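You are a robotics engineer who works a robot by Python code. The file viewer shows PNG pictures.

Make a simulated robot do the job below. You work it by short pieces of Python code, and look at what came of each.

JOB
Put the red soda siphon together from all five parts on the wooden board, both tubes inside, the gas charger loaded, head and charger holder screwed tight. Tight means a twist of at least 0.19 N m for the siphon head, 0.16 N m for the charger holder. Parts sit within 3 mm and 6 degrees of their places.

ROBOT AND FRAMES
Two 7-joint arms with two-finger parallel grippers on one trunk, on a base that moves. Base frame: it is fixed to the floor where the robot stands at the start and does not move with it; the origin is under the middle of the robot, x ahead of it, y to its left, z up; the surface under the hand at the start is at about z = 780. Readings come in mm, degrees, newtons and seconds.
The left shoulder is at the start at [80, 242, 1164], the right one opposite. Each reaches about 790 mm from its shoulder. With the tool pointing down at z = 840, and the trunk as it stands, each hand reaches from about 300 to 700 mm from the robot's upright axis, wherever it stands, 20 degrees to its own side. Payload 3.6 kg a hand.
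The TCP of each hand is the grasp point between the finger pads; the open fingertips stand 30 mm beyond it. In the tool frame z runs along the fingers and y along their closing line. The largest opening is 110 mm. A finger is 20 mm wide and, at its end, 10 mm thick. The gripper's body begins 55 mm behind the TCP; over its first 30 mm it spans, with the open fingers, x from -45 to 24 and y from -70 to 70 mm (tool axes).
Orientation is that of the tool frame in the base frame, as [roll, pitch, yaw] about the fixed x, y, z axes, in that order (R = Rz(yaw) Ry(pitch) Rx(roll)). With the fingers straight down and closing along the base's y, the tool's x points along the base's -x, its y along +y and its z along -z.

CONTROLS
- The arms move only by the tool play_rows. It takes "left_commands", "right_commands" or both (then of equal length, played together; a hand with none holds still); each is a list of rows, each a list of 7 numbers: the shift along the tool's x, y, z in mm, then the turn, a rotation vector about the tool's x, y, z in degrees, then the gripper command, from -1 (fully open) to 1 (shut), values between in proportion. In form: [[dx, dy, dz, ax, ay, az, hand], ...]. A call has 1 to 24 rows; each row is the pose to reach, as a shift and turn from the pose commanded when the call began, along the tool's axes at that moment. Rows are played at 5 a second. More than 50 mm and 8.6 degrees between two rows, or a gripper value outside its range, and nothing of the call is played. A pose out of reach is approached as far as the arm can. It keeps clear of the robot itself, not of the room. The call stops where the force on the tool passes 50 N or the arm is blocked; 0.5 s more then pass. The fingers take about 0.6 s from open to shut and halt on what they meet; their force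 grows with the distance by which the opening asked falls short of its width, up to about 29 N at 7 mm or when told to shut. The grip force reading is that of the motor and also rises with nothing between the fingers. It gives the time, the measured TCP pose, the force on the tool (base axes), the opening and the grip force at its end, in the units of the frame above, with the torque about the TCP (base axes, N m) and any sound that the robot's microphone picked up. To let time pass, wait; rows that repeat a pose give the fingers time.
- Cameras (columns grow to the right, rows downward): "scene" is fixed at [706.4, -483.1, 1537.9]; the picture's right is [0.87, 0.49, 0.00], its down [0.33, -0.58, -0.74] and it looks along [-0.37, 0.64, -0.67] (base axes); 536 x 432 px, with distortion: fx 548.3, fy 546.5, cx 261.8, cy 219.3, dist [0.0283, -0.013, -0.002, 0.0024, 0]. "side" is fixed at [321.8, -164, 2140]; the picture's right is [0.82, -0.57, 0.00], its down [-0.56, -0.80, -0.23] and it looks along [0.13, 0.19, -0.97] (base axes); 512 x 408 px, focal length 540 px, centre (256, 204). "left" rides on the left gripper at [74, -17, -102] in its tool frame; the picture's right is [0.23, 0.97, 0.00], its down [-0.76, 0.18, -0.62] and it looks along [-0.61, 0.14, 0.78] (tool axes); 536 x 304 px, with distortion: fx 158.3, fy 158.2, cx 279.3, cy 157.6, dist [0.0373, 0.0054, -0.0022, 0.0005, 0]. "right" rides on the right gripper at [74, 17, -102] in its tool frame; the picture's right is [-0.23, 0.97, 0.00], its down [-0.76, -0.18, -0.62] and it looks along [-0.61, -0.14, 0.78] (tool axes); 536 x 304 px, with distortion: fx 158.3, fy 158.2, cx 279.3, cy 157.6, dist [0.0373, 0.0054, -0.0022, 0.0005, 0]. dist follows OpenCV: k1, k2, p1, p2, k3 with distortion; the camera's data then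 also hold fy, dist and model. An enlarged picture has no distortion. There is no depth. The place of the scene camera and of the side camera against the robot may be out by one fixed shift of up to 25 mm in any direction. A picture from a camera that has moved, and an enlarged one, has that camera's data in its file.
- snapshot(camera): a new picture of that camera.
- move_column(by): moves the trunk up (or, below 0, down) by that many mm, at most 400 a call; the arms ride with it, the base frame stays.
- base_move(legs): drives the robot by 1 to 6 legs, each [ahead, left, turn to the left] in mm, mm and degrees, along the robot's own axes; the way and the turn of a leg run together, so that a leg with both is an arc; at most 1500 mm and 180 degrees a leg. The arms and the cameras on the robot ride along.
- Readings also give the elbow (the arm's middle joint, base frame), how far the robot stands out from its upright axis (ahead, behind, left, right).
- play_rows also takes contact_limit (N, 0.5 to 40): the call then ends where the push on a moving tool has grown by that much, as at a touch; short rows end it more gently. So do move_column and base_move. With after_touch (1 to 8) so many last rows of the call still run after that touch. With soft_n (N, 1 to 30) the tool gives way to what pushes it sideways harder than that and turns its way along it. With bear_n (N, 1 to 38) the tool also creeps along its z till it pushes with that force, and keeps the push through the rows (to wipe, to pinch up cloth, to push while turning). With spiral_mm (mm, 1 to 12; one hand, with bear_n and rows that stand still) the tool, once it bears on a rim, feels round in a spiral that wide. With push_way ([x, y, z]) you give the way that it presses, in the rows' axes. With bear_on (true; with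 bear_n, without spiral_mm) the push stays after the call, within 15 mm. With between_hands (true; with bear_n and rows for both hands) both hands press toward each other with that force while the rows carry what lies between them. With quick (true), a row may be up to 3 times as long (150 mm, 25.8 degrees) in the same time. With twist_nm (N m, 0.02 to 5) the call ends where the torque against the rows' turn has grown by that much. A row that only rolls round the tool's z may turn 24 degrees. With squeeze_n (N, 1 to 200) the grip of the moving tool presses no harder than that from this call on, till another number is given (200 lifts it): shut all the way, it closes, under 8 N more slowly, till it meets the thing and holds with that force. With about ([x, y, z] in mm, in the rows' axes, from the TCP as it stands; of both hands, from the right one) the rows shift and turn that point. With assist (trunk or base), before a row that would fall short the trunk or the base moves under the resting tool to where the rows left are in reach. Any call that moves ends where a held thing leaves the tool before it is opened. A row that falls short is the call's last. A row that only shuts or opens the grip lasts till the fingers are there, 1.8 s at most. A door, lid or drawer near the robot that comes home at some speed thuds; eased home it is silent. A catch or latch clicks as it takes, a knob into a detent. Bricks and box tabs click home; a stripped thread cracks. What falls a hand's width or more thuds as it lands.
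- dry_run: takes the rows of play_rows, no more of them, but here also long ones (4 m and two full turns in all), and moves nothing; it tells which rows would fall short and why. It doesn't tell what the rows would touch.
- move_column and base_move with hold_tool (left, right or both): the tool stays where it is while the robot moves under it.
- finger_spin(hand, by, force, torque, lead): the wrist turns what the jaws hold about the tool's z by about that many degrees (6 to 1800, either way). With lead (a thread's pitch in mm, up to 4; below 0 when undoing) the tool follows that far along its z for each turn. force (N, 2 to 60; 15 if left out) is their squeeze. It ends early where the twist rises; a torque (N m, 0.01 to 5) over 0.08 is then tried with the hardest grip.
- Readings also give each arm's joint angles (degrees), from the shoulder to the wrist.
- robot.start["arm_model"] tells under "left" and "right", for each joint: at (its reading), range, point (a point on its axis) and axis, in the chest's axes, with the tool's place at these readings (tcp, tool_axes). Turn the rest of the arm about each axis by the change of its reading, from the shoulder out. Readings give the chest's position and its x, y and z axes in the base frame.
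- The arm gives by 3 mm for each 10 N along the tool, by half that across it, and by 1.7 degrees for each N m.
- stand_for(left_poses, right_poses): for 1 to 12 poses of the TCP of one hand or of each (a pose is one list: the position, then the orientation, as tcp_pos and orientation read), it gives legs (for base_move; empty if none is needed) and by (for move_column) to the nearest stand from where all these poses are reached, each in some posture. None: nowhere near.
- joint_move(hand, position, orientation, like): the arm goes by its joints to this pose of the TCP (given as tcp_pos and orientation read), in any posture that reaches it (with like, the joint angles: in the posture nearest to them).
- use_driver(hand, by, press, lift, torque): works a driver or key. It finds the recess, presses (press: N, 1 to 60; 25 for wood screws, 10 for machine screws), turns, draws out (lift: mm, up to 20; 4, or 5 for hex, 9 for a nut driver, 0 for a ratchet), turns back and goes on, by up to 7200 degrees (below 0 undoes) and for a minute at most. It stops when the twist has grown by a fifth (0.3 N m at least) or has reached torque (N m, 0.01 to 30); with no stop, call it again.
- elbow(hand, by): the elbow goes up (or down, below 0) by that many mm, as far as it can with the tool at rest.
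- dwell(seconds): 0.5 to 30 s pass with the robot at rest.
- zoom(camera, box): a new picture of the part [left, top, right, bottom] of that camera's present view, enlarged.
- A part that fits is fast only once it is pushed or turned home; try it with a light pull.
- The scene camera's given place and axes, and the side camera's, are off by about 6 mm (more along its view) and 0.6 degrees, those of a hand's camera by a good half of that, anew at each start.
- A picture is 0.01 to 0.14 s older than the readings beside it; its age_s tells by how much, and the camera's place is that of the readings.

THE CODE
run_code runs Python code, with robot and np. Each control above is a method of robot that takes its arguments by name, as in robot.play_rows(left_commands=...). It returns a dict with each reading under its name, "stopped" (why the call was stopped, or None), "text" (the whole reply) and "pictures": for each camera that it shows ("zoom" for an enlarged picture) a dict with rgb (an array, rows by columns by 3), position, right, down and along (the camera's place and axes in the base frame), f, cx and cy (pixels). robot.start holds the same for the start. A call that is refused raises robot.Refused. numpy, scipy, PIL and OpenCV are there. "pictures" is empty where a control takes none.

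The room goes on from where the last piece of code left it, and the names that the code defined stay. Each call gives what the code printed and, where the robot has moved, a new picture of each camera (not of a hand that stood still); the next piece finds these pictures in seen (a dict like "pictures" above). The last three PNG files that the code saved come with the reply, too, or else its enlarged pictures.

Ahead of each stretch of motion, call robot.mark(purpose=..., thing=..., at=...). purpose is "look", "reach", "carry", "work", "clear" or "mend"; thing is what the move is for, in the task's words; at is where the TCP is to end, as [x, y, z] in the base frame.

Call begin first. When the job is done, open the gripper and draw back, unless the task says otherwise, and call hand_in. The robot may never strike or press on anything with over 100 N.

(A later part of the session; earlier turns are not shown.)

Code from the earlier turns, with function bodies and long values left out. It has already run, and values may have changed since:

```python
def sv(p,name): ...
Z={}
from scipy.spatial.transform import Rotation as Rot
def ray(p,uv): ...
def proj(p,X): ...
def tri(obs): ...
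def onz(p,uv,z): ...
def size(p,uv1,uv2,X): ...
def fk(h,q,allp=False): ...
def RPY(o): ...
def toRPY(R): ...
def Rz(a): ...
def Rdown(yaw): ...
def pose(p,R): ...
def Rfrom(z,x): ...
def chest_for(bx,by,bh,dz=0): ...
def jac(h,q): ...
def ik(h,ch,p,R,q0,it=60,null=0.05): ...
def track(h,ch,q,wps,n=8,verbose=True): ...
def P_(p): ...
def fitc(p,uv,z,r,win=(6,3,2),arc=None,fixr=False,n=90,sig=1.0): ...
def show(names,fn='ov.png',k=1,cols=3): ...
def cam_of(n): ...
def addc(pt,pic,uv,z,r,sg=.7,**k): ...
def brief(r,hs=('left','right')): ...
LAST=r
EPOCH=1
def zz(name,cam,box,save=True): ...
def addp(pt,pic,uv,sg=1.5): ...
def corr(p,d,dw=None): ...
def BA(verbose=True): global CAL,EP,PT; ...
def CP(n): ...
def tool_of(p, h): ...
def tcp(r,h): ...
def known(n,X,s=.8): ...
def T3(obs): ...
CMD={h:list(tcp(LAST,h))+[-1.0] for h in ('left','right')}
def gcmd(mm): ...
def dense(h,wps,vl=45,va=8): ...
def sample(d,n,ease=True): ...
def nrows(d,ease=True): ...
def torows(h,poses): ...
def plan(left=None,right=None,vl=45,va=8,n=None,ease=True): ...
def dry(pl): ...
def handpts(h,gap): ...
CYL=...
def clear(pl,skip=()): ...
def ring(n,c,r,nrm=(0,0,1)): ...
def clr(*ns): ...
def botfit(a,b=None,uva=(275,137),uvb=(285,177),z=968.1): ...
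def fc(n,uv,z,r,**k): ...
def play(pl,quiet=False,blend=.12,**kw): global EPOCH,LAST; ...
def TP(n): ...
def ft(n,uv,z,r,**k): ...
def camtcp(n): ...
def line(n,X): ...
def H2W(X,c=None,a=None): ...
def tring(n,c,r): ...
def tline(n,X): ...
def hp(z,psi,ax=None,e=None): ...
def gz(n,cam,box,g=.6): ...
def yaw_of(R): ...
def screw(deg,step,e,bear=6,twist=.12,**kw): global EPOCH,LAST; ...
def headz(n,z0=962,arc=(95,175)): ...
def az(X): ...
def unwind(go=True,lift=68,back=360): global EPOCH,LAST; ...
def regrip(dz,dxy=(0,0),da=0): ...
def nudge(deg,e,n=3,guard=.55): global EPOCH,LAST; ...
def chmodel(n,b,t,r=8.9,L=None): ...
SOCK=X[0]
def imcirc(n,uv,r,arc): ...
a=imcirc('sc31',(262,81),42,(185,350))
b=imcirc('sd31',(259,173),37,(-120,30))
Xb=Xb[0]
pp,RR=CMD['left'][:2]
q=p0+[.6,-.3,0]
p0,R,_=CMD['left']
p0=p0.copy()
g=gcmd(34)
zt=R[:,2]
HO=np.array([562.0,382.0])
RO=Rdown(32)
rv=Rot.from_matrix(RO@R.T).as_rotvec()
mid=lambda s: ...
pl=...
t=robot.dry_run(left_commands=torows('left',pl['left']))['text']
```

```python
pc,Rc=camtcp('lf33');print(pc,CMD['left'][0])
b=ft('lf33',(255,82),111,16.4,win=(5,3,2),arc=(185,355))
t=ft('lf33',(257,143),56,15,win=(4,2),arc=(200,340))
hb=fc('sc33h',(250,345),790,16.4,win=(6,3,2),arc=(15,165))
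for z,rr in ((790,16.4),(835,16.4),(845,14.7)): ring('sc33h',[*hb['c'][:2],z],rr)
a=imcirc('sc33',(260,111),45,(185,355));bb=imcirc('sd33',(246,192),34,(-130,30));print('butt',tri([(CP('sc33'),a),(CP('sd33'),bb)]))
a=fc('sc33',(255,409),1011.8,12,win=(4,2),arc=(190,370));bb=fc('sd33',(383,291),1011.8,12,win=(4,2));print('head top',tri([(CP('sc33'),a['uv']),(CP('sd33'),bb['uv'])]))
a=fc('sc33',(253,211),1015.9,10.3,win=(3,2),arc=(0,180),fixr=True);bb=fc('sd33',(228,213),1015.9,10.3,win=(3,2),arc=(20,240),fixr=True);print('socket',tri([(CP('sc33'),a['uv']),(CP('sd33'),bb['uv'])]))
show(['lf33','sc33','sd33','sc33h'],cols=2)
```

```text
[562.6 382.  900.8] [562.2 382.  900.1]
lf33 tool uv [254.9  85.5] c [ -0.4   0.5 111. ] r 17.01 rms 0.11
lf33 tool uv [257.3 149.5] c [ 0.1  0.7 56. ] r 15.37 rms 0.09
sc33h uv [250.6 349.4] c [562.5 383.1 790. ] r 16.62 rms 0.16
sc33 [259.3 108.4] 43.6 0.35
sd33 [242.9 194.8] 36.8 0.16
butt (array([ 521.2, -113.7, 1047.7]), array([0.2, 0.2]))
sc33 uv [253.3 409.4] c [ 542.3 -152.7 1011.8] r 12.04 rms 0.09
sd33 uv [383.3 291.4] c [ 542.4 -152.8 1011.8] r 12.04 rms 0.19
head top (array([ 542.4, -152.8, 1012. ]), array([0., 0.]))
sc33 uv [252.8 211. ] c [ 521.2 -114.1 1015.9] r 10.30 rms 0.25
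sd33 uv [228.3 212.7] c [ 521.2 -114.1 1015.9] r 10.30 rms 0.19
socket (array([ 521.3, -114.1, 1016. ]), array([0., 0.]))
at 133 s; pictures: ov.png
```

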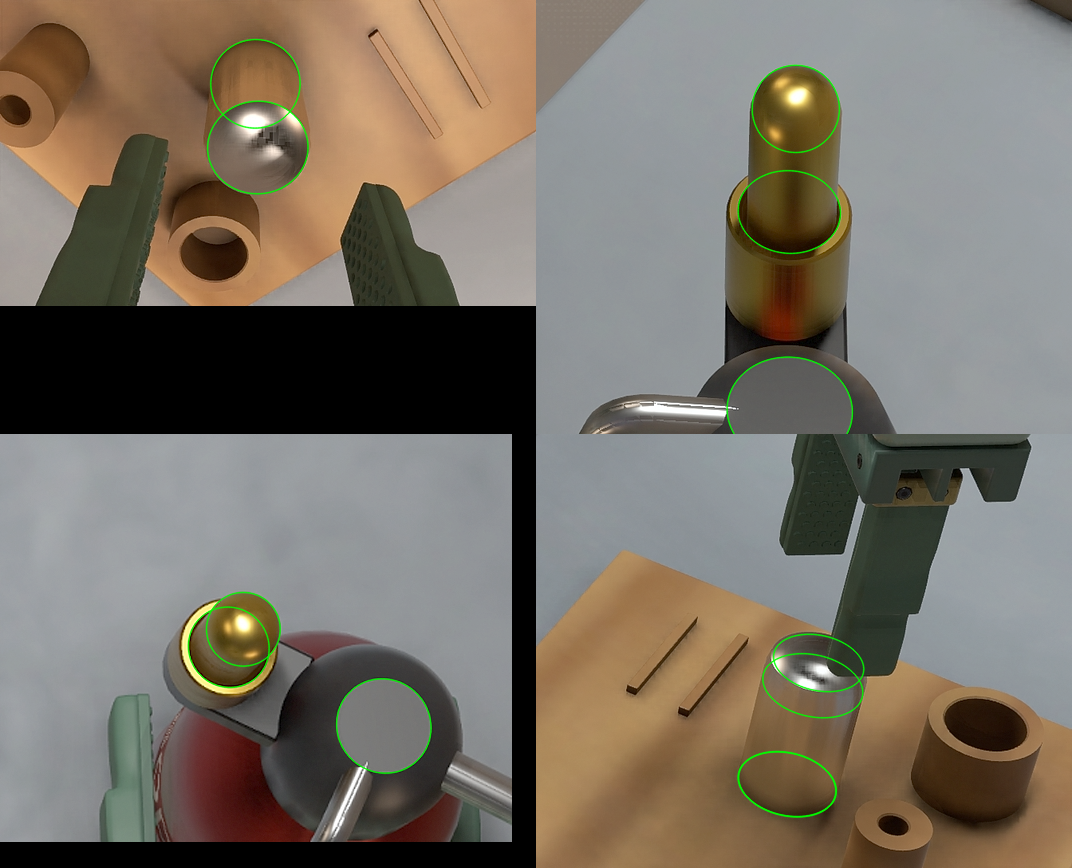

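```python
p0,R,g=CMD['left'];q=p0+R@[0,-.2,0];g=gcmd(46)
zs=[892,876,861,855,853.5]
pl={'left':[(np.array([q[0],q[1],z]),RO,g) for z in zs]+[(np.array([q[0],q[1],zs[-1]]),RO,1.)]*2}
robot.mark(purpose='reach',thing='charger holder',at=[float(q[0]),float(q[1]),853.5])
r=play(pl)
gz('lf34','left',[235,85,335,175],.8)
b=ft('lf34',(250,105),64,16.8,win=(8,4,2),arc=(200,340))
show(['lf34'])
p0=CMD['left'][0].copy();SK=np.array([521.3,-114.1])
pl=plan(left=[(p0+[0,0,35],RO),([560,350,950],RO),([545,150,1080],RO),([528,-40,1135],Rdown(33)),([*SK,1129],Rdown(34))],vl=42)
pl['left']=[(p0+[0,0,6],RO,1.)]+pl['left']
dry(pl)
for p,R,g in pl['left']: print(p)
```

```text
left cmd [562.4 381.9 853.7] miss [0.7 0.3 1.8] [0.02, -0.22, -0.0]
t 135.2 stopped None
left [563.0, 382.2, 855.3] [-179.9, 0.2, -148.0] F [-0.2, 0.1, 1.2] T [-0.03, 0.01, 0.01] gap 31.6 28.9 q [42.2, 98.1, -61.4, 109.2, 106.7, -71.2, 82.6]
  > left joints allow a turn about the tool's z of: [250.0, -90.0]
lf34 tool uv [258.9 114.7] c [-0.3  1.1 64. ] r 16.99 rms 0.14
every row is in reach
[562.4 381.9 859.7]
[562.4 381.9 875.5]
[561.9 375.  913.9]
[560.2 352.8 946.5]
[558.2 326.1 975.6]
[ 556.   295.8 1000.9]
[ 553.7  263.2 1023.2]
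[ 551.1  229.  1043. ]
[ 548.5  193.8 1060.8]
[ 545.6  157.7 1076.8]
[ 542.6  121.2 1091.9]
[ 539.4   84.6 1106.6]
[ 536.    47.4 1119.6]
[ 532.5    9.3 1129.6]
[ 528.9  -29.7 1134.7]
[ 525.4  -69.1 1134.2]
[ 522.7  -98.5 1131.4]
[ 521.3 -114.1 1129. ]
at 135 s; pictures: scene, left, side, ov.png
```

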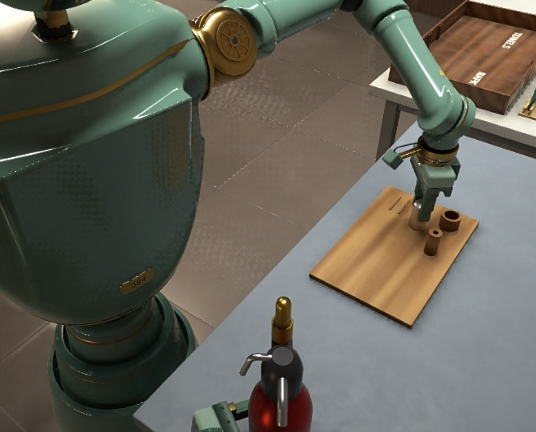

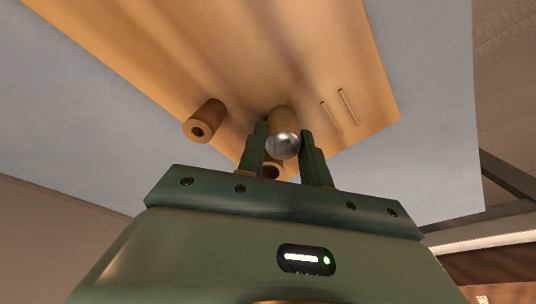

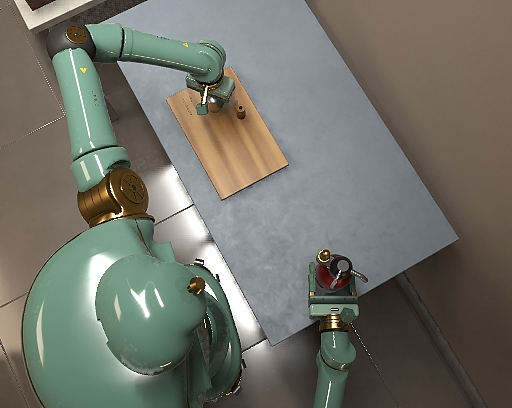

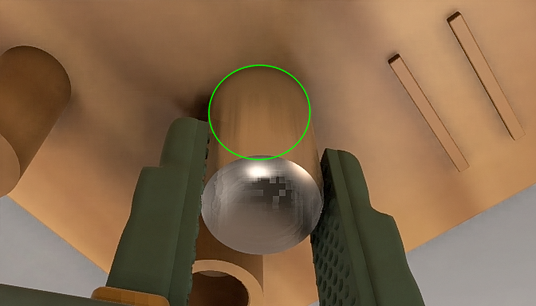

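```python
pl=plan(left=[(p0+[0,0,55],RO),([560,350,965],RO),([545,150,1085],RO),([528,-40,1136],Rdown(33)),([*SK,1130],Rdown(34))],vl=42)
pl['left']=[(p0+[0,0,6],RO,1.)]+pl['left']
t=robot.dry_run(left_commands=torows('left',pl['left']))['text'];print(t)
if 'every row' in t:
    robot.mark(purpose='carry',thing='charger holder',at=[float(SK[0]),float(SK[1]),1070])
    r=play(pl)
    gz('lf35','left',[240,72,330,165],.7);gz('sc35','scene',[245,262,325,350],.7)
    ft('lf35',(255,130),64,17,win=(8,4,2),arc=(200,340))
    for z in (1016,992): ring('lf35',[*SK,z],12.5);ring('sc35',[*SK,z],12.5)
    for z in (1066,1100): ring('sc35',[*SK,z],16.9)
    print(camtcp('lf35')[0])
    show(['lf35','sc35'])
```

```text
every row is in reach
left cmd [ 521.2 -114.  1130.1] miss [-0.5  0.7  0.8] [0.31, -0.28, -0.1]
t 139.2 stopped None
left [520.8, -113.4, 1130.8] [179.9, 0.4, -146.1] F [0.5, -0.4, -0.6] T [-0.01, 0.01, -0.02] gap 31.6 29.2 q [129.9, 17.7, -98.1, 96.5, 153.1, -107.9, 161.8]
  > left joints allow a turn about the tool's z of: [360.0, -30.0]
lf35 tool uv [246.4  94.3] c [18.7 -7.7 64. ] r 7.02 rms 0.45
[ 521.6 -114.1 1130.4]
at 139 s; pictures: scene, left, side, ov.png
```

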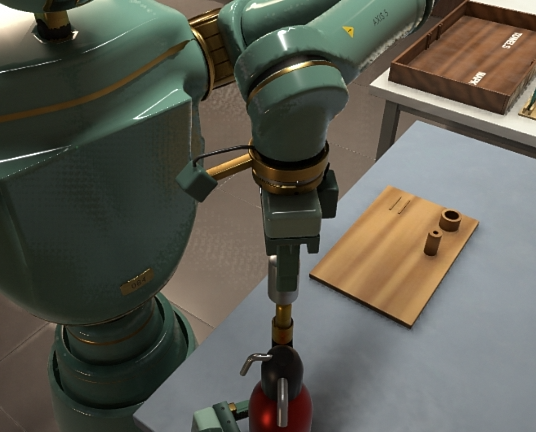

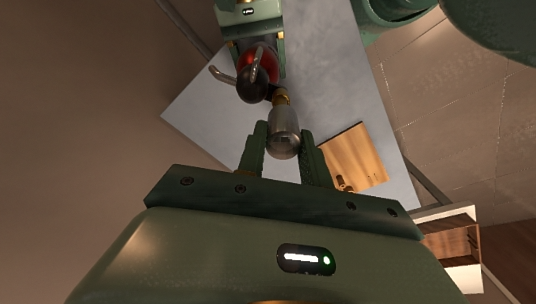

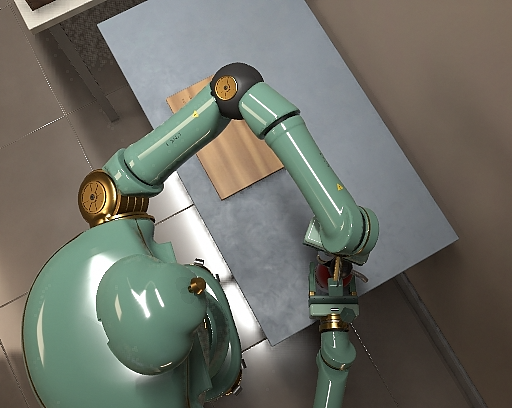

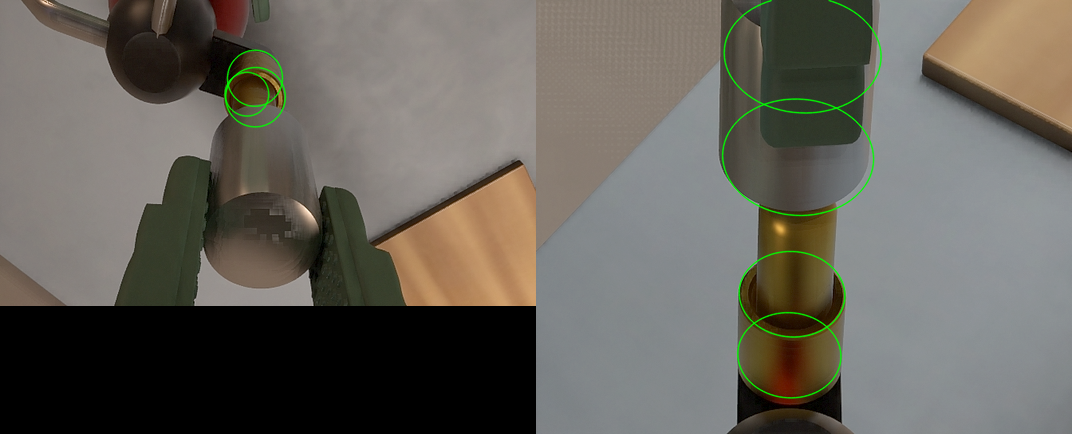

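```python
clr('lf35','sc35')
a=fc('sc35',(258,151),1067,16.8,win=(5,3,2),arc=(10,170))
gz('lf35b','left',[255,85,311,120],.7)
u=proj(TP('lf35b'),[-.3,1,64])[0];h=ft('lf35b',u,64,17,win=(5,3),arc=(195,345),fixr=True)
u=proj(CP('lf35b'),[*SK,1016])[0];s=ft('lf35b',u,114.4,12.5,win=(5,3),arc=(195,345),fixr=True)
s2=ft('lf35b',u,114.4,10.3,win=(3,2),arc=(195,345),fixr=True)
b=fc('lf35b',h['uv'],1066.4,17,win=(2,),arc=(195,345),fixr=True)
print(tri([(CP('sc35'),a['uv']),(CP('lf35b'),b['uv'])]))
show(['lf35b','sc35'])
```

```text
sc35 uv [257.3 152.1] c [ 520.4 -114.5 1067. ] r 16.69 rms 0.02
lf35b tool uv [262.7 296.2] c [-0.   1.3 64. ] r 17.00 rms 0.29
lf35b tool uv [246.6 154.1] c [ -0.   -0.7 114.4] r 12.50 rms 0.24
lf35b tool uv [254.2 148.5] c [  1.1   0.3 114.4] r 10.30 rms 0.43
lf35b uv [262.8 295.8] c [ 521.1 -112.7 1066.4] r 17.00 rms 0.31
(array([ 520.5, -113.5, 1066.8]), array([0.7, 0.7]))
at 139 s; pictures: ov.png
```

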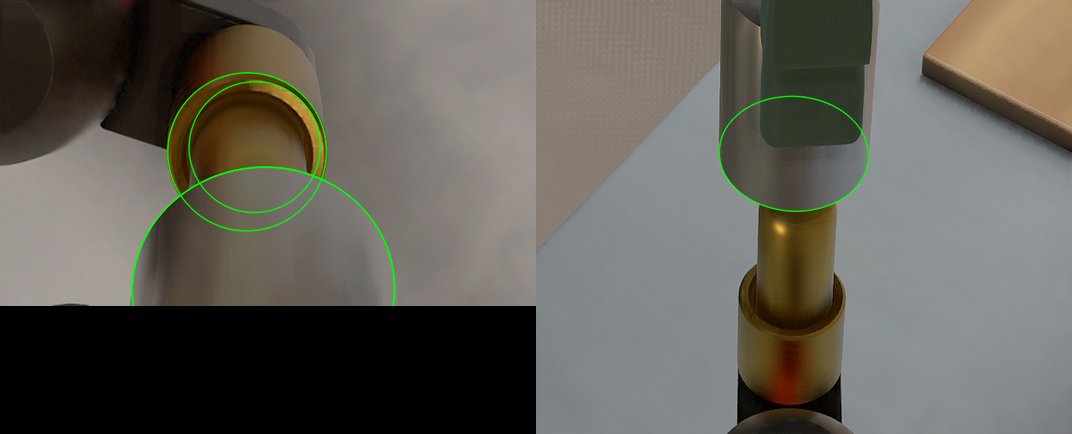

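```python
p0=CMD['left'][0].copy();q=p0+[1.4,-1.0,0];R=Rdown(34)
pl={'left':[(q-[0,0,d],R,1.) for d in (4,12,22,32,42,47,51,55,59,63,67,70)]}
robot.mark(purpose='carry',thing='charger holder',at=[float(x) for x in q-[0,0,58]])
r=play(pl,contact_limit=4)
gz('lf36','left',[240,72,330,165],.7);gz('sc36','scene',[245,285,325,360],.7)
def holz(n,z0):
    q=CP(n);uv=proj(q,[*SK,z0])[0];q['ov']=Z[n].setdefault('ov',[])
    f=fitc(q,uv,z0,16.7,win=(10,4,2),arc=(20,160),fixr=True);o,d=ray(q,f['uv']);t=((SK-o[:2])@d[:2])/(d[:2]@d[:2]);X=o+t*d;print(n,'holder bottom',X,'rms %.2f'%f['rms']);return X
holz('sc36',r['left_tcp_pos'][2]-63.5)
show(['lf36','sc36'])
```

```text
left cmd [ 522.6 -115.  1073.8] miss [-0.6 -0.9 13.7] [0.03, -0.22, -0.1]
t 142.4 stopped stopped in row 10 (left hand): the force on the tool changed by as much as was asked; the commanded pose now lies on the row's line, as far along as the tool got
left [522.0, -115.9, 1073.8] [-179.9, 0.2, -146.1] F [0.6, 0.8, -0.5] T [-0.01, -0.09, -0.01] gap 31.6 28.6 q [123.9, 18.3, -100.0, 100.8, 143.5, -101.4, 161.6]
  > left joints allow a turn about the tool's z of: [360.0, -40.0]
  > stopped in row 10 (left hand): the force on the tool changed by as much as was asked; the commanded pose now lies on the row's line, as far along as the tool got
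sc36 holder bottom [ 521.2 -114.1 1009.2] rms 0.19
at 142 s; pictures: scene, left, side, ov.png
```

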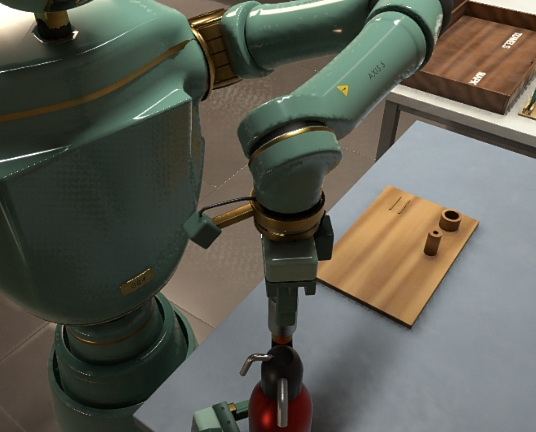

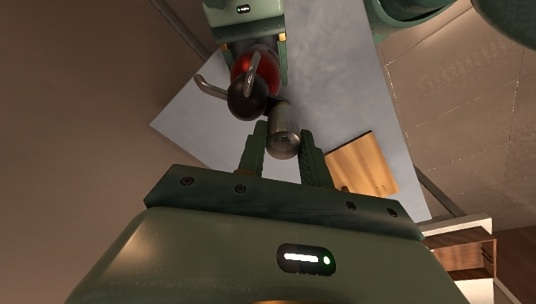

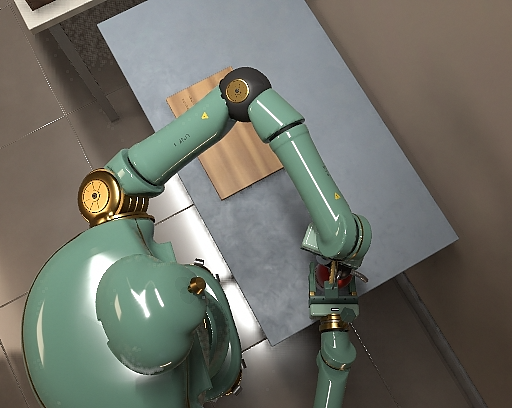

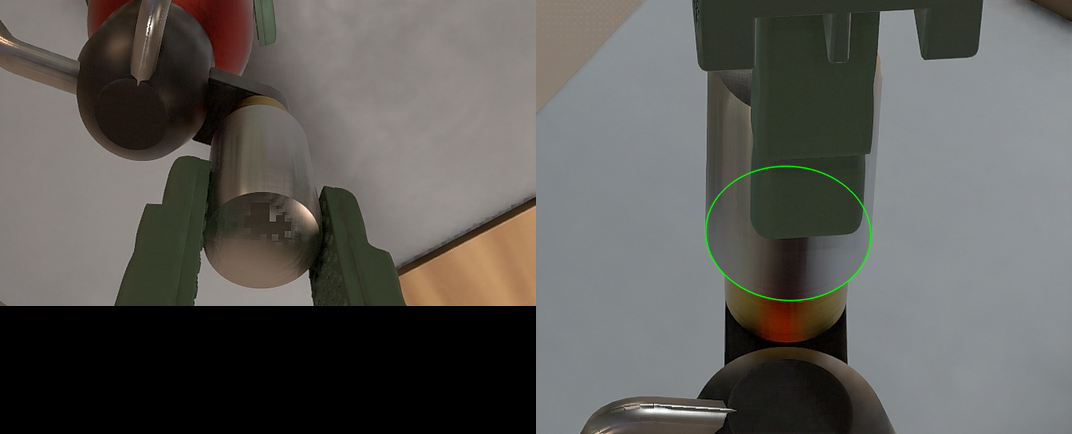

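```python
E0=np.zeros(3)
t=robot.dry_run(left_commands=[[0,0,0,0,0,14.5*(i+1),1] for i in range(24)])['text'];print(t)
if 'every row' in t:
    robot.mark(purpose='work',thing='charger holder',at=[float(SK[0]),float(SK[1]),1071])
    r=screw(348,14.5,E0,bear=5,twist=.11)
    gz('sc37','scene',[245,285,325,360],.7);holz('sc37',r['left_tcp_pos'][2]-64.5);gz('lf37','left',[240,72,330,165],.7)
    show(['lf37','sc37'])
```

```text
every row is in reach
turned 347.9  dz -1.7  psi 46.0 axis [ 521.9 -115.8] cmd axis [ 522.6 -115. ]
t 147.6 stopped None
left [521.9, -115.8, 1072.1] [-180.0, 0.1, -134.0] F [0.4, 1.0, 4.6] T [-0.01, -0.03, 0.02] gap 31.6 29.1 q [90.5, 12.9, -60.7, 101.1, 161.0, -165.1, -136.9]
right [542.6, -156.2, 836.8] [179.5, -80.1, 55.6] F [-1.3, -0.1, -0.1] T [0.11, -0.14, -0.03] gap 79.2 28.3 q [46.9, 35.2, -73.7, 94.8, -38.1, 16.1, -106.2]
  > left joints allow a turn about the tool's z of: [30.0, -360.0]
sc37 holder bottom [ 521.1 -114.2 1007.3] rms 0.04
at 148 s; pictures: scene, left, side, ov.png
```

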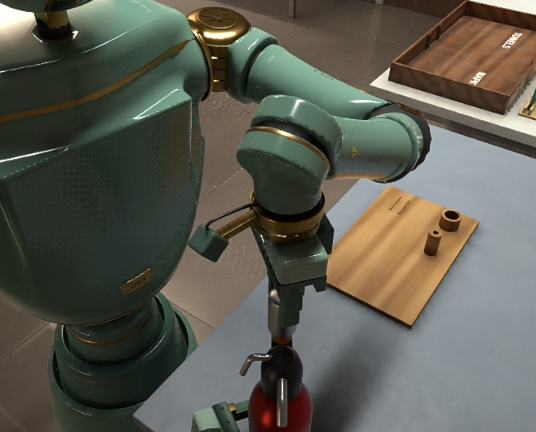

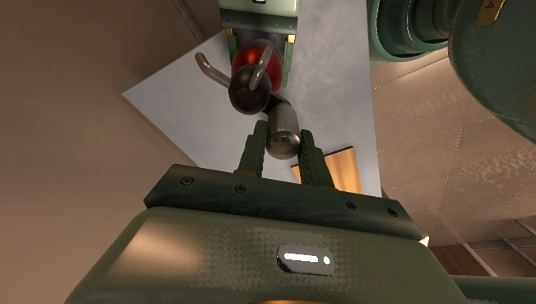

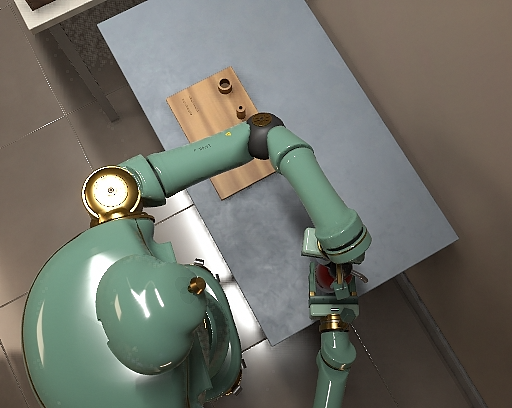

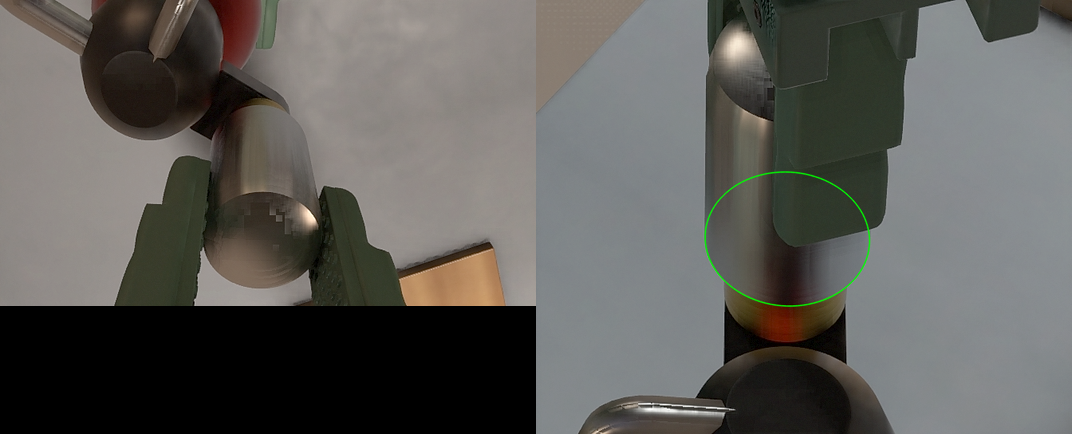

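```python
def rewind(back=345,gap=50,up=1.5):
    global LAST,EPOCH
    g=gcmd(gap);n=int(np.ceil((back-20)/23))
    rows=[[0,0,0,0,0,0,g],[0,0,-up,0,0,0,g],[0,0,-up,0,0,-10,g]]+[[0,0,-up,0,0,-10-(back-20)*(i+1)/n,g] for i in range(n)]+[[0,0,-up,0,0,-back,g],[0,0,-up,0,0,-back,gcmd(gap-6)],[0,0,-up,0,0,-back,1],[0,0,-up,0,0,-back,1]]
    t=robot.dry_run(left_commands=rows)['text']
    if 'every row' not in t: print(t);return None
    r=robot.play_rows(left_commands=rows);LAST=r;EPOCH+=1;brief(r,('left',))
    p,R,_=CMD['left'];CMD['left']=[np.array([p[0],p[1],r['left_tcp_pos'][2]]),R@Rz(-back),1.]
    return r
robot.mark(purpose='work',thing='charger holder',at=[float(SK[0]),float(SK[1]),1069])
r=rewind()
gz('sc38a','scene',[245,285,325,360],.7);holz('sc38a',1007.3)
if r and not r['stopped'] and 30.5<r['left_finger_gap']<33 and np.linalg.norm(r['left_wrist_force'][:2])<8:
    r=screw(348,14.5,E0,bear=5,twist=.11)
gz('sc38','scene',[245,285,325,360],.7);holz('sc38',1005.5);gz('lf38','left',[240,72,330,165],.7)
show(['lf38','sc38'])
```

```text
t 153.6 stopped None
left [521.5, -114.8, 1071.1] [-180.0, 0.1, -148.7] F [0.7, -0.4, 0.0] T [0.0, -0.07, 0.0] gap 32.5 28.7 q [139.8, 12.6, -119.8, 101.0, 150.8, -80.6, 141.5]
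  > left joints allow a turn about the tool's z of: [360.0, -40.0]
sc38a holder bottom [ 521.2 -114.2 1007.5] rms 0.20
turned 348.1  dz -1.7  psi 43.2 axis [ 522.4 -115.9] cmd axis [ 522.6 -115. ]
t 158.9 stopped None
left [522.4, -115.9, 1069.4] [179.8, -0.1, -136.8] F [-1.6, 1.2, 5.2] T [0.05, -0.02, 0.02] gap 32.5 28.8 q [89.8, 12.9, -60.5, 101.0, 160.4, -164.9, -140.2]
right [542.1, -156.0, 836.8] [-179.4, -80.2, 54.6] F [0.7, 0.3, 0.2] T [0.04, -0.05, -0.03] gap 79.2 28.2 q [46.8, 35.2, -73.7, 94.7, -38.0, 16.1, -106.2]
  > left joints allow a turn about the tool's z of: [30.0, -360.0]
sc38 holder bottom [ 521.5 -114.  1005.6] rms 0.18
at 159 s; pictures: scene, side, ov.png
```

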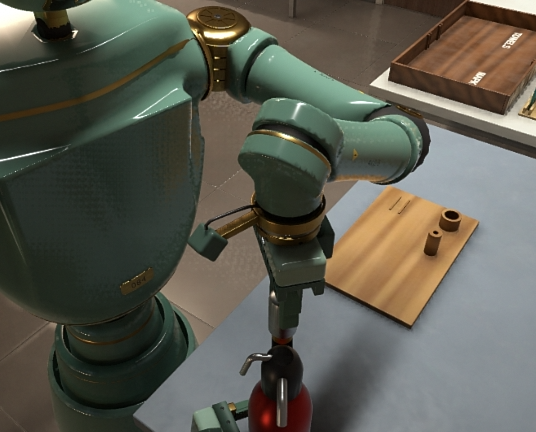

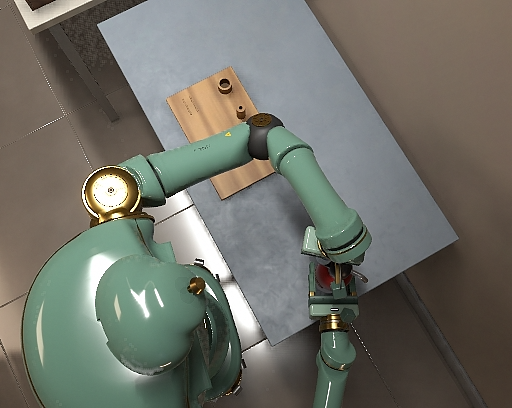

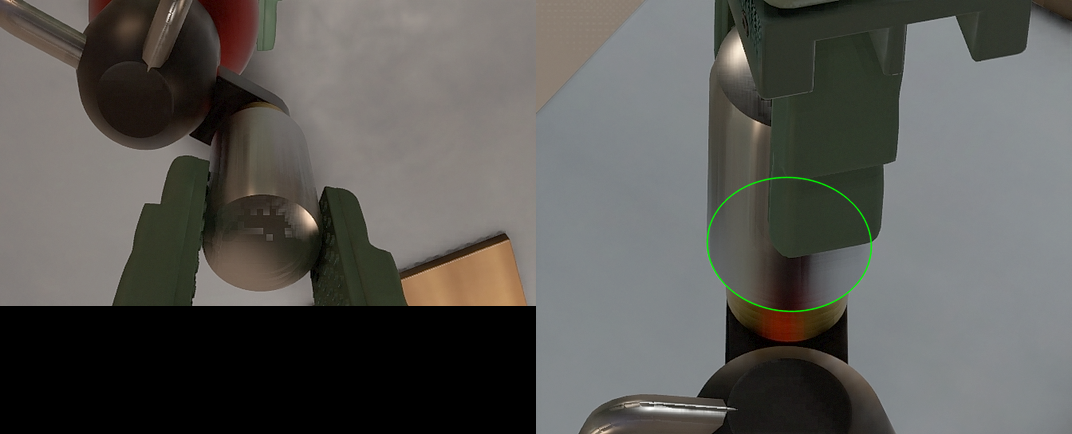

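```python
def rewind(back=348,gap=50,up=1.5,sq=11):
    global LAST,EPOCH
    g=gcmd(gap);n=int(np.ceil((back-20)/23))
    rows=[[0,0,0,0,0,0,g],[0,0,-up,0,0,0,g],[0,0,-up,0,0,-10,g]]+[[0,0,-up,0,0,-10-(back-20)*(i+1)/n,g] for i in range(n)]+[[0,0,-up,0,0,-back,g],[0,0,-up,0,0,-back,gcmd(gap-6)],[0,0,-up,0,0,-back,1],[0,0,-up,0,0,-back,1]]
    t=robot.dry_run(left_commands=rows)['text']
    if 'every row' not in t: print(t);return None
    r=robot.play_rows(left_commands=rows,squeeze_n=sq);LAST=r;EPOCH+=1;brief(r)
    p,R,_=CMD['left'];CMD['left']=[np.array([p[0],p[1],r['left_tcp_pos'][2]]),R@Rz(-back),1.]
    return r
robot.mark(purpose='work',thing='charger holder',at=[float(SK[0]),float(SK[1]),1067])
r=rewind()
if r and not r['stopped'] and 30.5<r['left_finger_gap']<34.5 and np.linalg.norm(r['left_wrist_force'][:2])<8:
    r=screw(348,14.5,E0,bear=4,twist=.10)
gz('sc39','scene',[245,285,325,360],.7);holz('sc39',1003.7);gz('lf39','left',[240,72,330,165],.7)
show(['lf39','sc39'])
```

```text
t 166.4 stopped None
left [522.0, -114.7, 1069.4] [180.0, 0.0, -149.0] F [0.6, 0.3, -0.2] T [0.04, -0.01, 0.0] gap 32.1 9.0 q [139.3, 12.3, -120.1, 100.9, 150.3, -80.2, 141.1]
right [542.1, -156.2, 836.8] [-179.2, -80.1, 54.5] F [0.2, 0.8, -0.6] T [0.02, -0.03, 0.03] gap 79.1 28.5 q [46.3, 34.9, -73.3, 94.2, -38.1, 16.8, -106.8]
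  > left joints allow a turn about the tool's z of: [360.0, -40.0]
turned 348.1  dz -2.0  psi 42.9 axis [ 523.1 -114.1] cmd axis [ 522.6 -115. ]
t 171.7 stopped None
left [523.1, -114.1, 1067.4] [-179.9, 0.1, -137.1] F [-0.1, 0.2, 3.5] T [-0.02, 0.0, 0.03] gap 32.1 8.8 q [88.9, 12.9, -60.5, 101.4, 159.5, -165.0, -140.5]
right [542.0, -156.1, 836.8] [-180.0, -80.1, 55.0] F [-0.3, -0.6, -0.7] T [0.03, -0.14, 0.02] gap 79.1 28.3 q [46.5, 35.0, -73.6, 94.3, -38.1, 16.4, -106.5]
  > left joints allow a turn about the tool's z of: [30.0, -360.0]
sc39 holder bottom [ 521.2 -114.1 1003.8] rms 0.13
at 172 s; pictures: scene, side, ov.png
```

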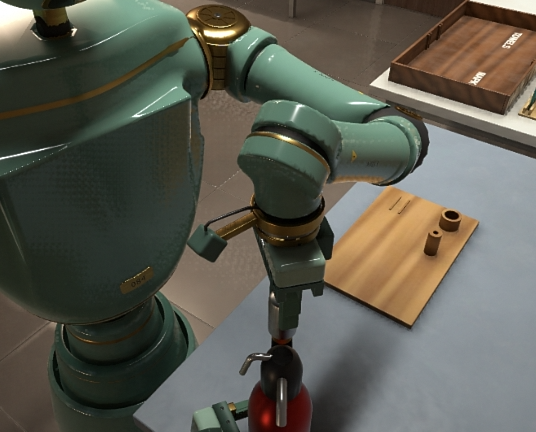

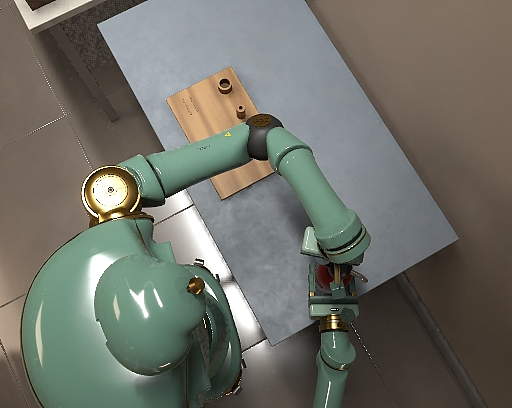

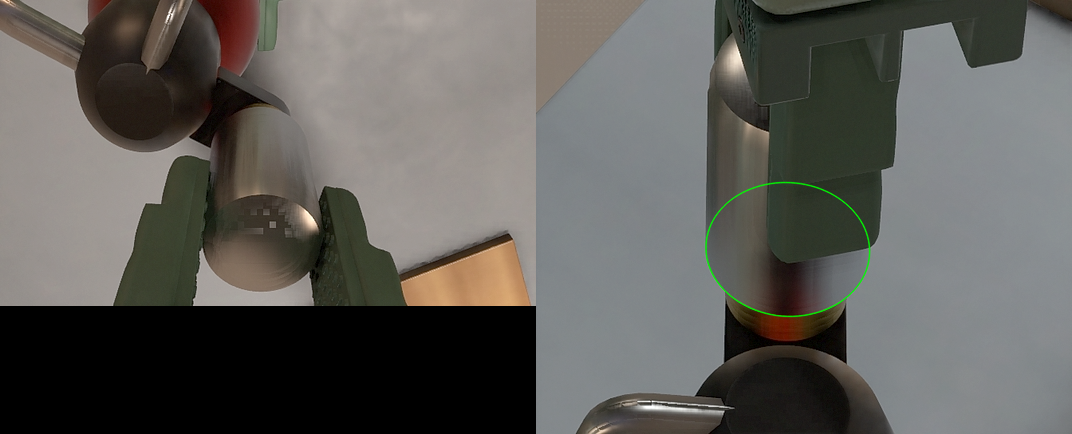

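```python
robot.mark(purpose='work',thing='charger holder',at=[float(SK[0]),float(SK[1]),1065])
r=rewind()
if r and not r['stopped'] and 30.5<r['left_finger_gap']<34.5 and np.linalg.norm(r['left_wrist_force'][:2])<8:
    r=screw(348,14.5,E0,bear=4,twist=.10)
gz('sc40','scene',[245,285,325,360],.7);holz('sc40',1002);gz('lf40','left',[240,72,330,165],.7)
show(['lf40','sc40'])
```

```text
t 178.2 stopped None
left [522.2, -114.8, 1068.0] [-180.0, 0.1, -149.0] F [-0.3, 0.2, -0.2] T [-0.08, -0.1, -0.01] gap 32.9 8.9 q [139.8, 12.4, -120.4, 101.2, 150.5, -79.7, 140.9]
right [542.2, -156.1, 836.8] [-179.9, -80.0, 54.9] F [0.0, -0.7, -0.8] T [0.06, -0.03, -0.03] gap 79.1 28.5 q [47.0, 35.2, -73.9, 94.7, -38.1, 16.0, -106.0]
  > left joints allow a turn about the tool's z of: [360.0, -40.0]
turned 21.2  dz -1.3  psi 9.8 axis [ 520.9 -115.6] cmd axis [ 522.6 -115. ]
t 179.2 stopped stopped in row 3 (left hand): the torque grew by the amount asked; the commanded pose is now the measured one
left [520.9, -115.6, 1066.7] [180.0, 0.2, -170.2] F [0.5, -0.6, 0.2] T [-0.05, -0.02, -0.07] gap 32.2 7.8 q [135.5, 14.6, -115.2, 101.3, 147.3, -84.8, 124.8]
right [541.9, -156.2, 836.8] [180.0, -80.0, 55.3] F [-0.6, -0.7, -0.4] T [-0.11, 0.03, 0.07] gap 79.1 28.2 q [47.1, 35.2, -74.1, 94.7, -38.2, 16.1, -106.0]
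  > left joints allow a turn about the tool's z of: [350.0, -70.0]
  > stopped in row 3 (left hand): the torque grew by the amount asked; the commanded pose is now the measured one
sc40 holder bottom [ 520.5 -114.5 1003.5] rms 0.20
at 179 s; pictures: scene, left, side, ov.png
```

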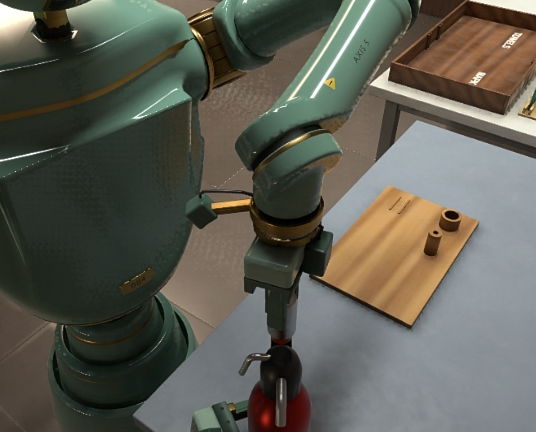

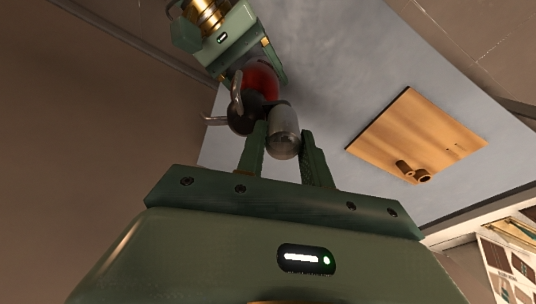

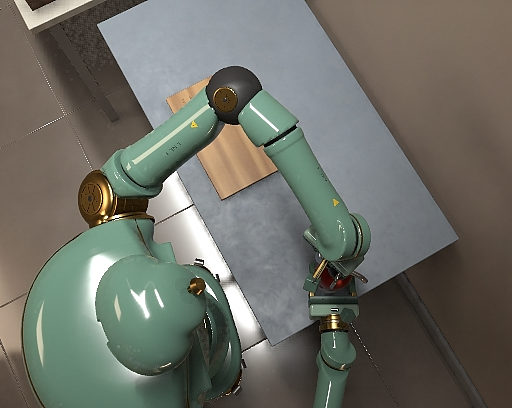

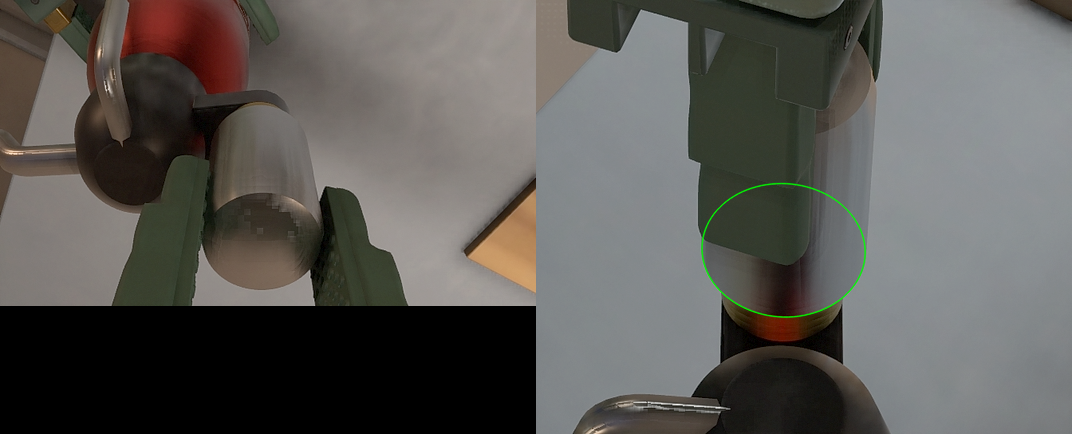

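```python
CMD['left']=[*tcp(LAST,'left'),1.]
def nudge(deg,e,n=3,guard=.5,**kw):
    global LAST,EPOCH
    p0,R0c,g=CMD['left']
    rows=[[0,0,0,0,0,float(deg*min(1,(i+1)/n)),1] for i in range(n+2)]
    r=robot.play_rows(left_commands=rows,twist_nm=guard,**kw);LAST=r;EPOCH+=1
    CMD['left']=[p0,R0c@Rz(deg),1.]
    if r['stopped']: CMD['left']=[*tcp(r,'left'),1.]
    known=('time_s','left_','right_','trunk travel','robot x','stands out','chest ','left joints')
    print('psi %.1f'%yaw_of(tcp(r,'left')[1]),'TL',r['left_ft_torque'],'TR',r['right_ft_torque'],'FL',r['left_mean force'] if 'left_mean force' in r else r['left_wrist_force'],'grip',r['left_finger_force'],r['stopped'],[l for l in r['text'].split('\n') if not l.startswith(known)])
    return r
robot.mark(purpose='work',thing='charger holder',at=[float(x) for x in CMD['left'][0]])
for i in range(4):
    r=nudge(4,E0,**({'squeeze_n':200} if i==0 else {}))
    if r['stopped'] or r['left_ft_torque'][2]>.25: break
```

```text
psi 5.6 TL [-0.08, -0.06, 0.09] TR [-0.09, -0.04, -0.01] FL [0.82, -1.14, -0.21] grip 28.8 None []
psi 1.9 TL [-0.04, -0.03, 0.04] TR [-0.03, 0.03, -0.05] FL [0.35, -0.13, -0.01] grip 28.2 None []
psi -2.1 TL [-0.02, 0.01, 0.11] TR [-0.11, 0.06, -0.07] FL [-0.06, 0.09, 0.19] grip 27.8 None []
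psi -5.9 TL [-0.07, -0.03, 0.17] TR [-0.1, -0.04, -0.12] FL [0.55, -0.85, -0.34] grip 28.5 None []
at 184 s; pictures: scene, left, side
```

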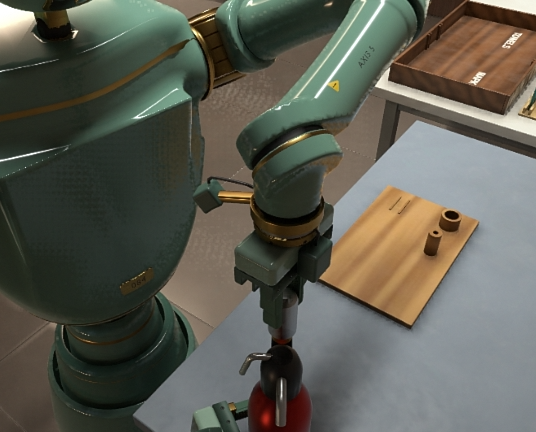

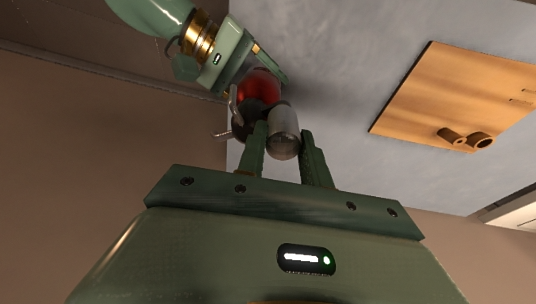

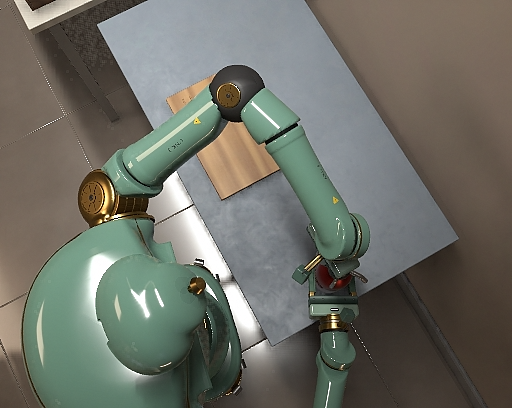

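```python
for i in range(4):
    r=nudge(4,E0)
    if r['stopped'] or r['left_ft_torque'][2]>.26: break
gz('sc41','scene',[235,285,330,400],.7);gz('lf41','left',[215,72,330,165],.7)
show(['lf41','sc41'])
```

```text
psi -9.7 TL [-0.03, -0.01, 0.19] TR [-0.09, -0.03, -0.18] FL [0.91, -0.36, 0.17] grip 27.9 None []
psi -13.7 TL [-0.04, -0.07, 0.22] TR [-0.07, -0.12, -0.13] FL [1.17, -0.61, 0.07] grip 28.2 None []
psi -18.0 TL [0.05, -0.08, 0.26] TR [-0.03, -0.07, -0.21] FL [0.95, -0.82, -0.25] grip 28.4 None []
psi -21.7 TL [-0.02, -0.05, 0.27] TR [-0.04, -0.18, -0.25] FL [1.29, -1.07, 0.4] grip 27.7 None []
at 189 s; pictures: scene, left, side, ov.png
```

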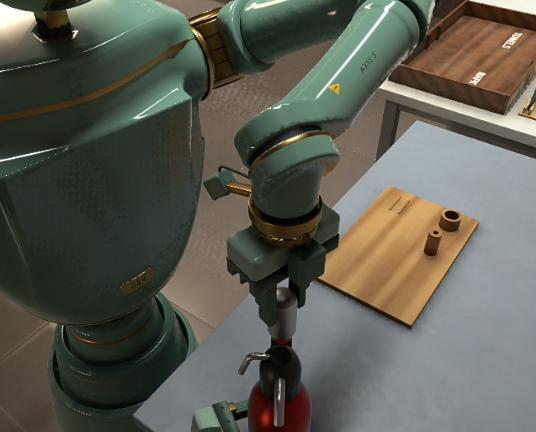

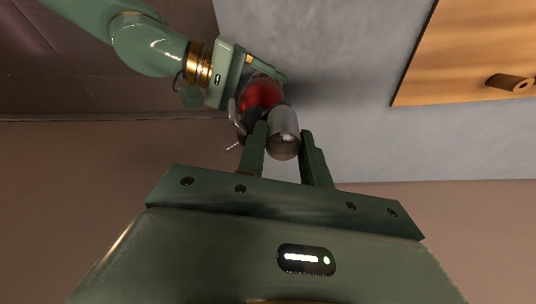

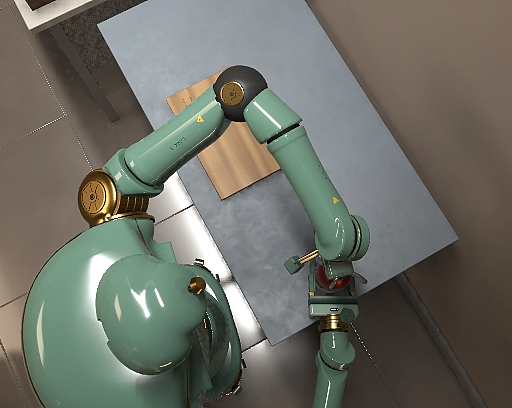

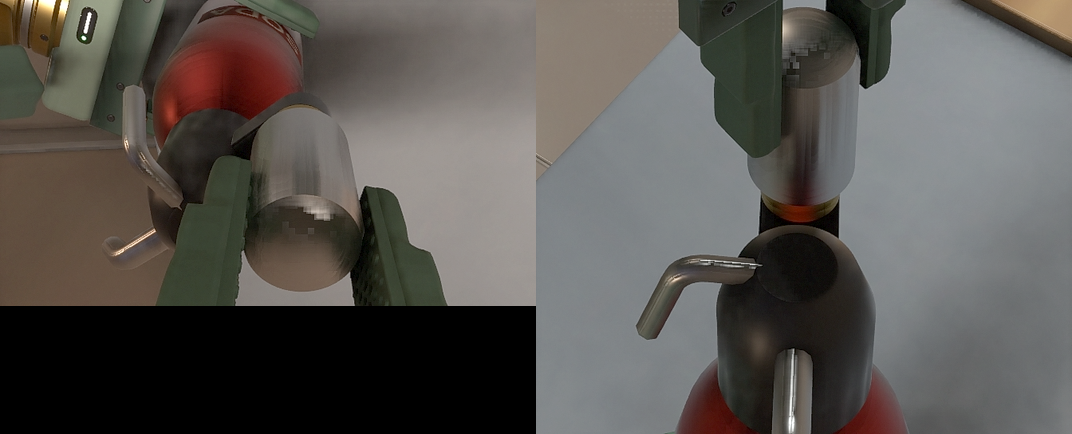

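```python
pL,RL,_=CMD['left'];pL=pL.copy();pR,RRc=CMD['right'][:2];pR=pR.copy();zr=RRc[:,2]
L=[(pL,RL,gcmd(42)),(pL,RL,gcmd(56))]+[(pL+np.array(d,float),RL,gcmd(g)) for d,g in [([0,0,15],60),([0,0,42],68),([-1,8,66],78),([-4,32,78],88),([-8,68,80],98),([-12,104,80],106),([-14,130,80],110),([-15,140,80],110)]]
Rr_=[(pR,RRc,1.),(pR,RRc,1.),(pR,RRc,gcmd(88)),(pR,RRc,gcmd(104)),(pR,RRc,-1.)]+[(pR-zr*d,RRc,-1.) for d in (18,50,85,110,120)]
pl={'left':L,'right':Rr_}
t=robot.dry_run(left_commands=torows('left',L),right_commands=torows('right',Rr_))['text'];print(t)
if 'every row' in t:
    robot.mark(purpose='clear',thing='soda siphon',at=[float(x) for x in L[-1][0]])
    r=play(pl)
    gz('scF','scene',[225,280,340,432],.7);gz('sdF','side',[300,235,375,300],.7);gz('rtF','right',[150,0,400,180],.7);gz('lfF','left',[130,40,290,150],.7)
    show(['scF','sdF','rtF','lfF'],cols=2)
```

```text
every row is in reach
left cmd [ 506.    24.4 1146.8] miss [0.5 0.1 0.8] [0.02, 0.07, 0.0]
right cmd [ 474.4 -252.3  858.6] miss [ 0.4 -0.3  1.3] [-0.08, 0.06, 0.02]
t 192.3 stopped None
left [506.4, 24.5, 1147.5] [179.9, 0.1, 157.8] F [0.6, -0.1, -0.6] T [-0.02, -0.01, -0.01] gap 109.6 0.0 q [144.7, 41.5, -108.4, 118.0, 158.2, -105.5, 98.3]
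right [474.8, -252.5, 859.7] [-180.0, -79.9, 55.1] F [-0.5, 1.5, -0.4] T [0.01, 0.01, 0.02] gap 109.3 0.1 q [36.3, 54.2, -62.5, 106.7, -36.4, 26.6, -112.7]
  > left joints allow a turn about the tool's z of: [290.0, -100.0]
  > right joints allow a turn about the tool's z of: [360.0, -80.0]
at 192 s; pictures: scene, right, left, side, ov.png
```

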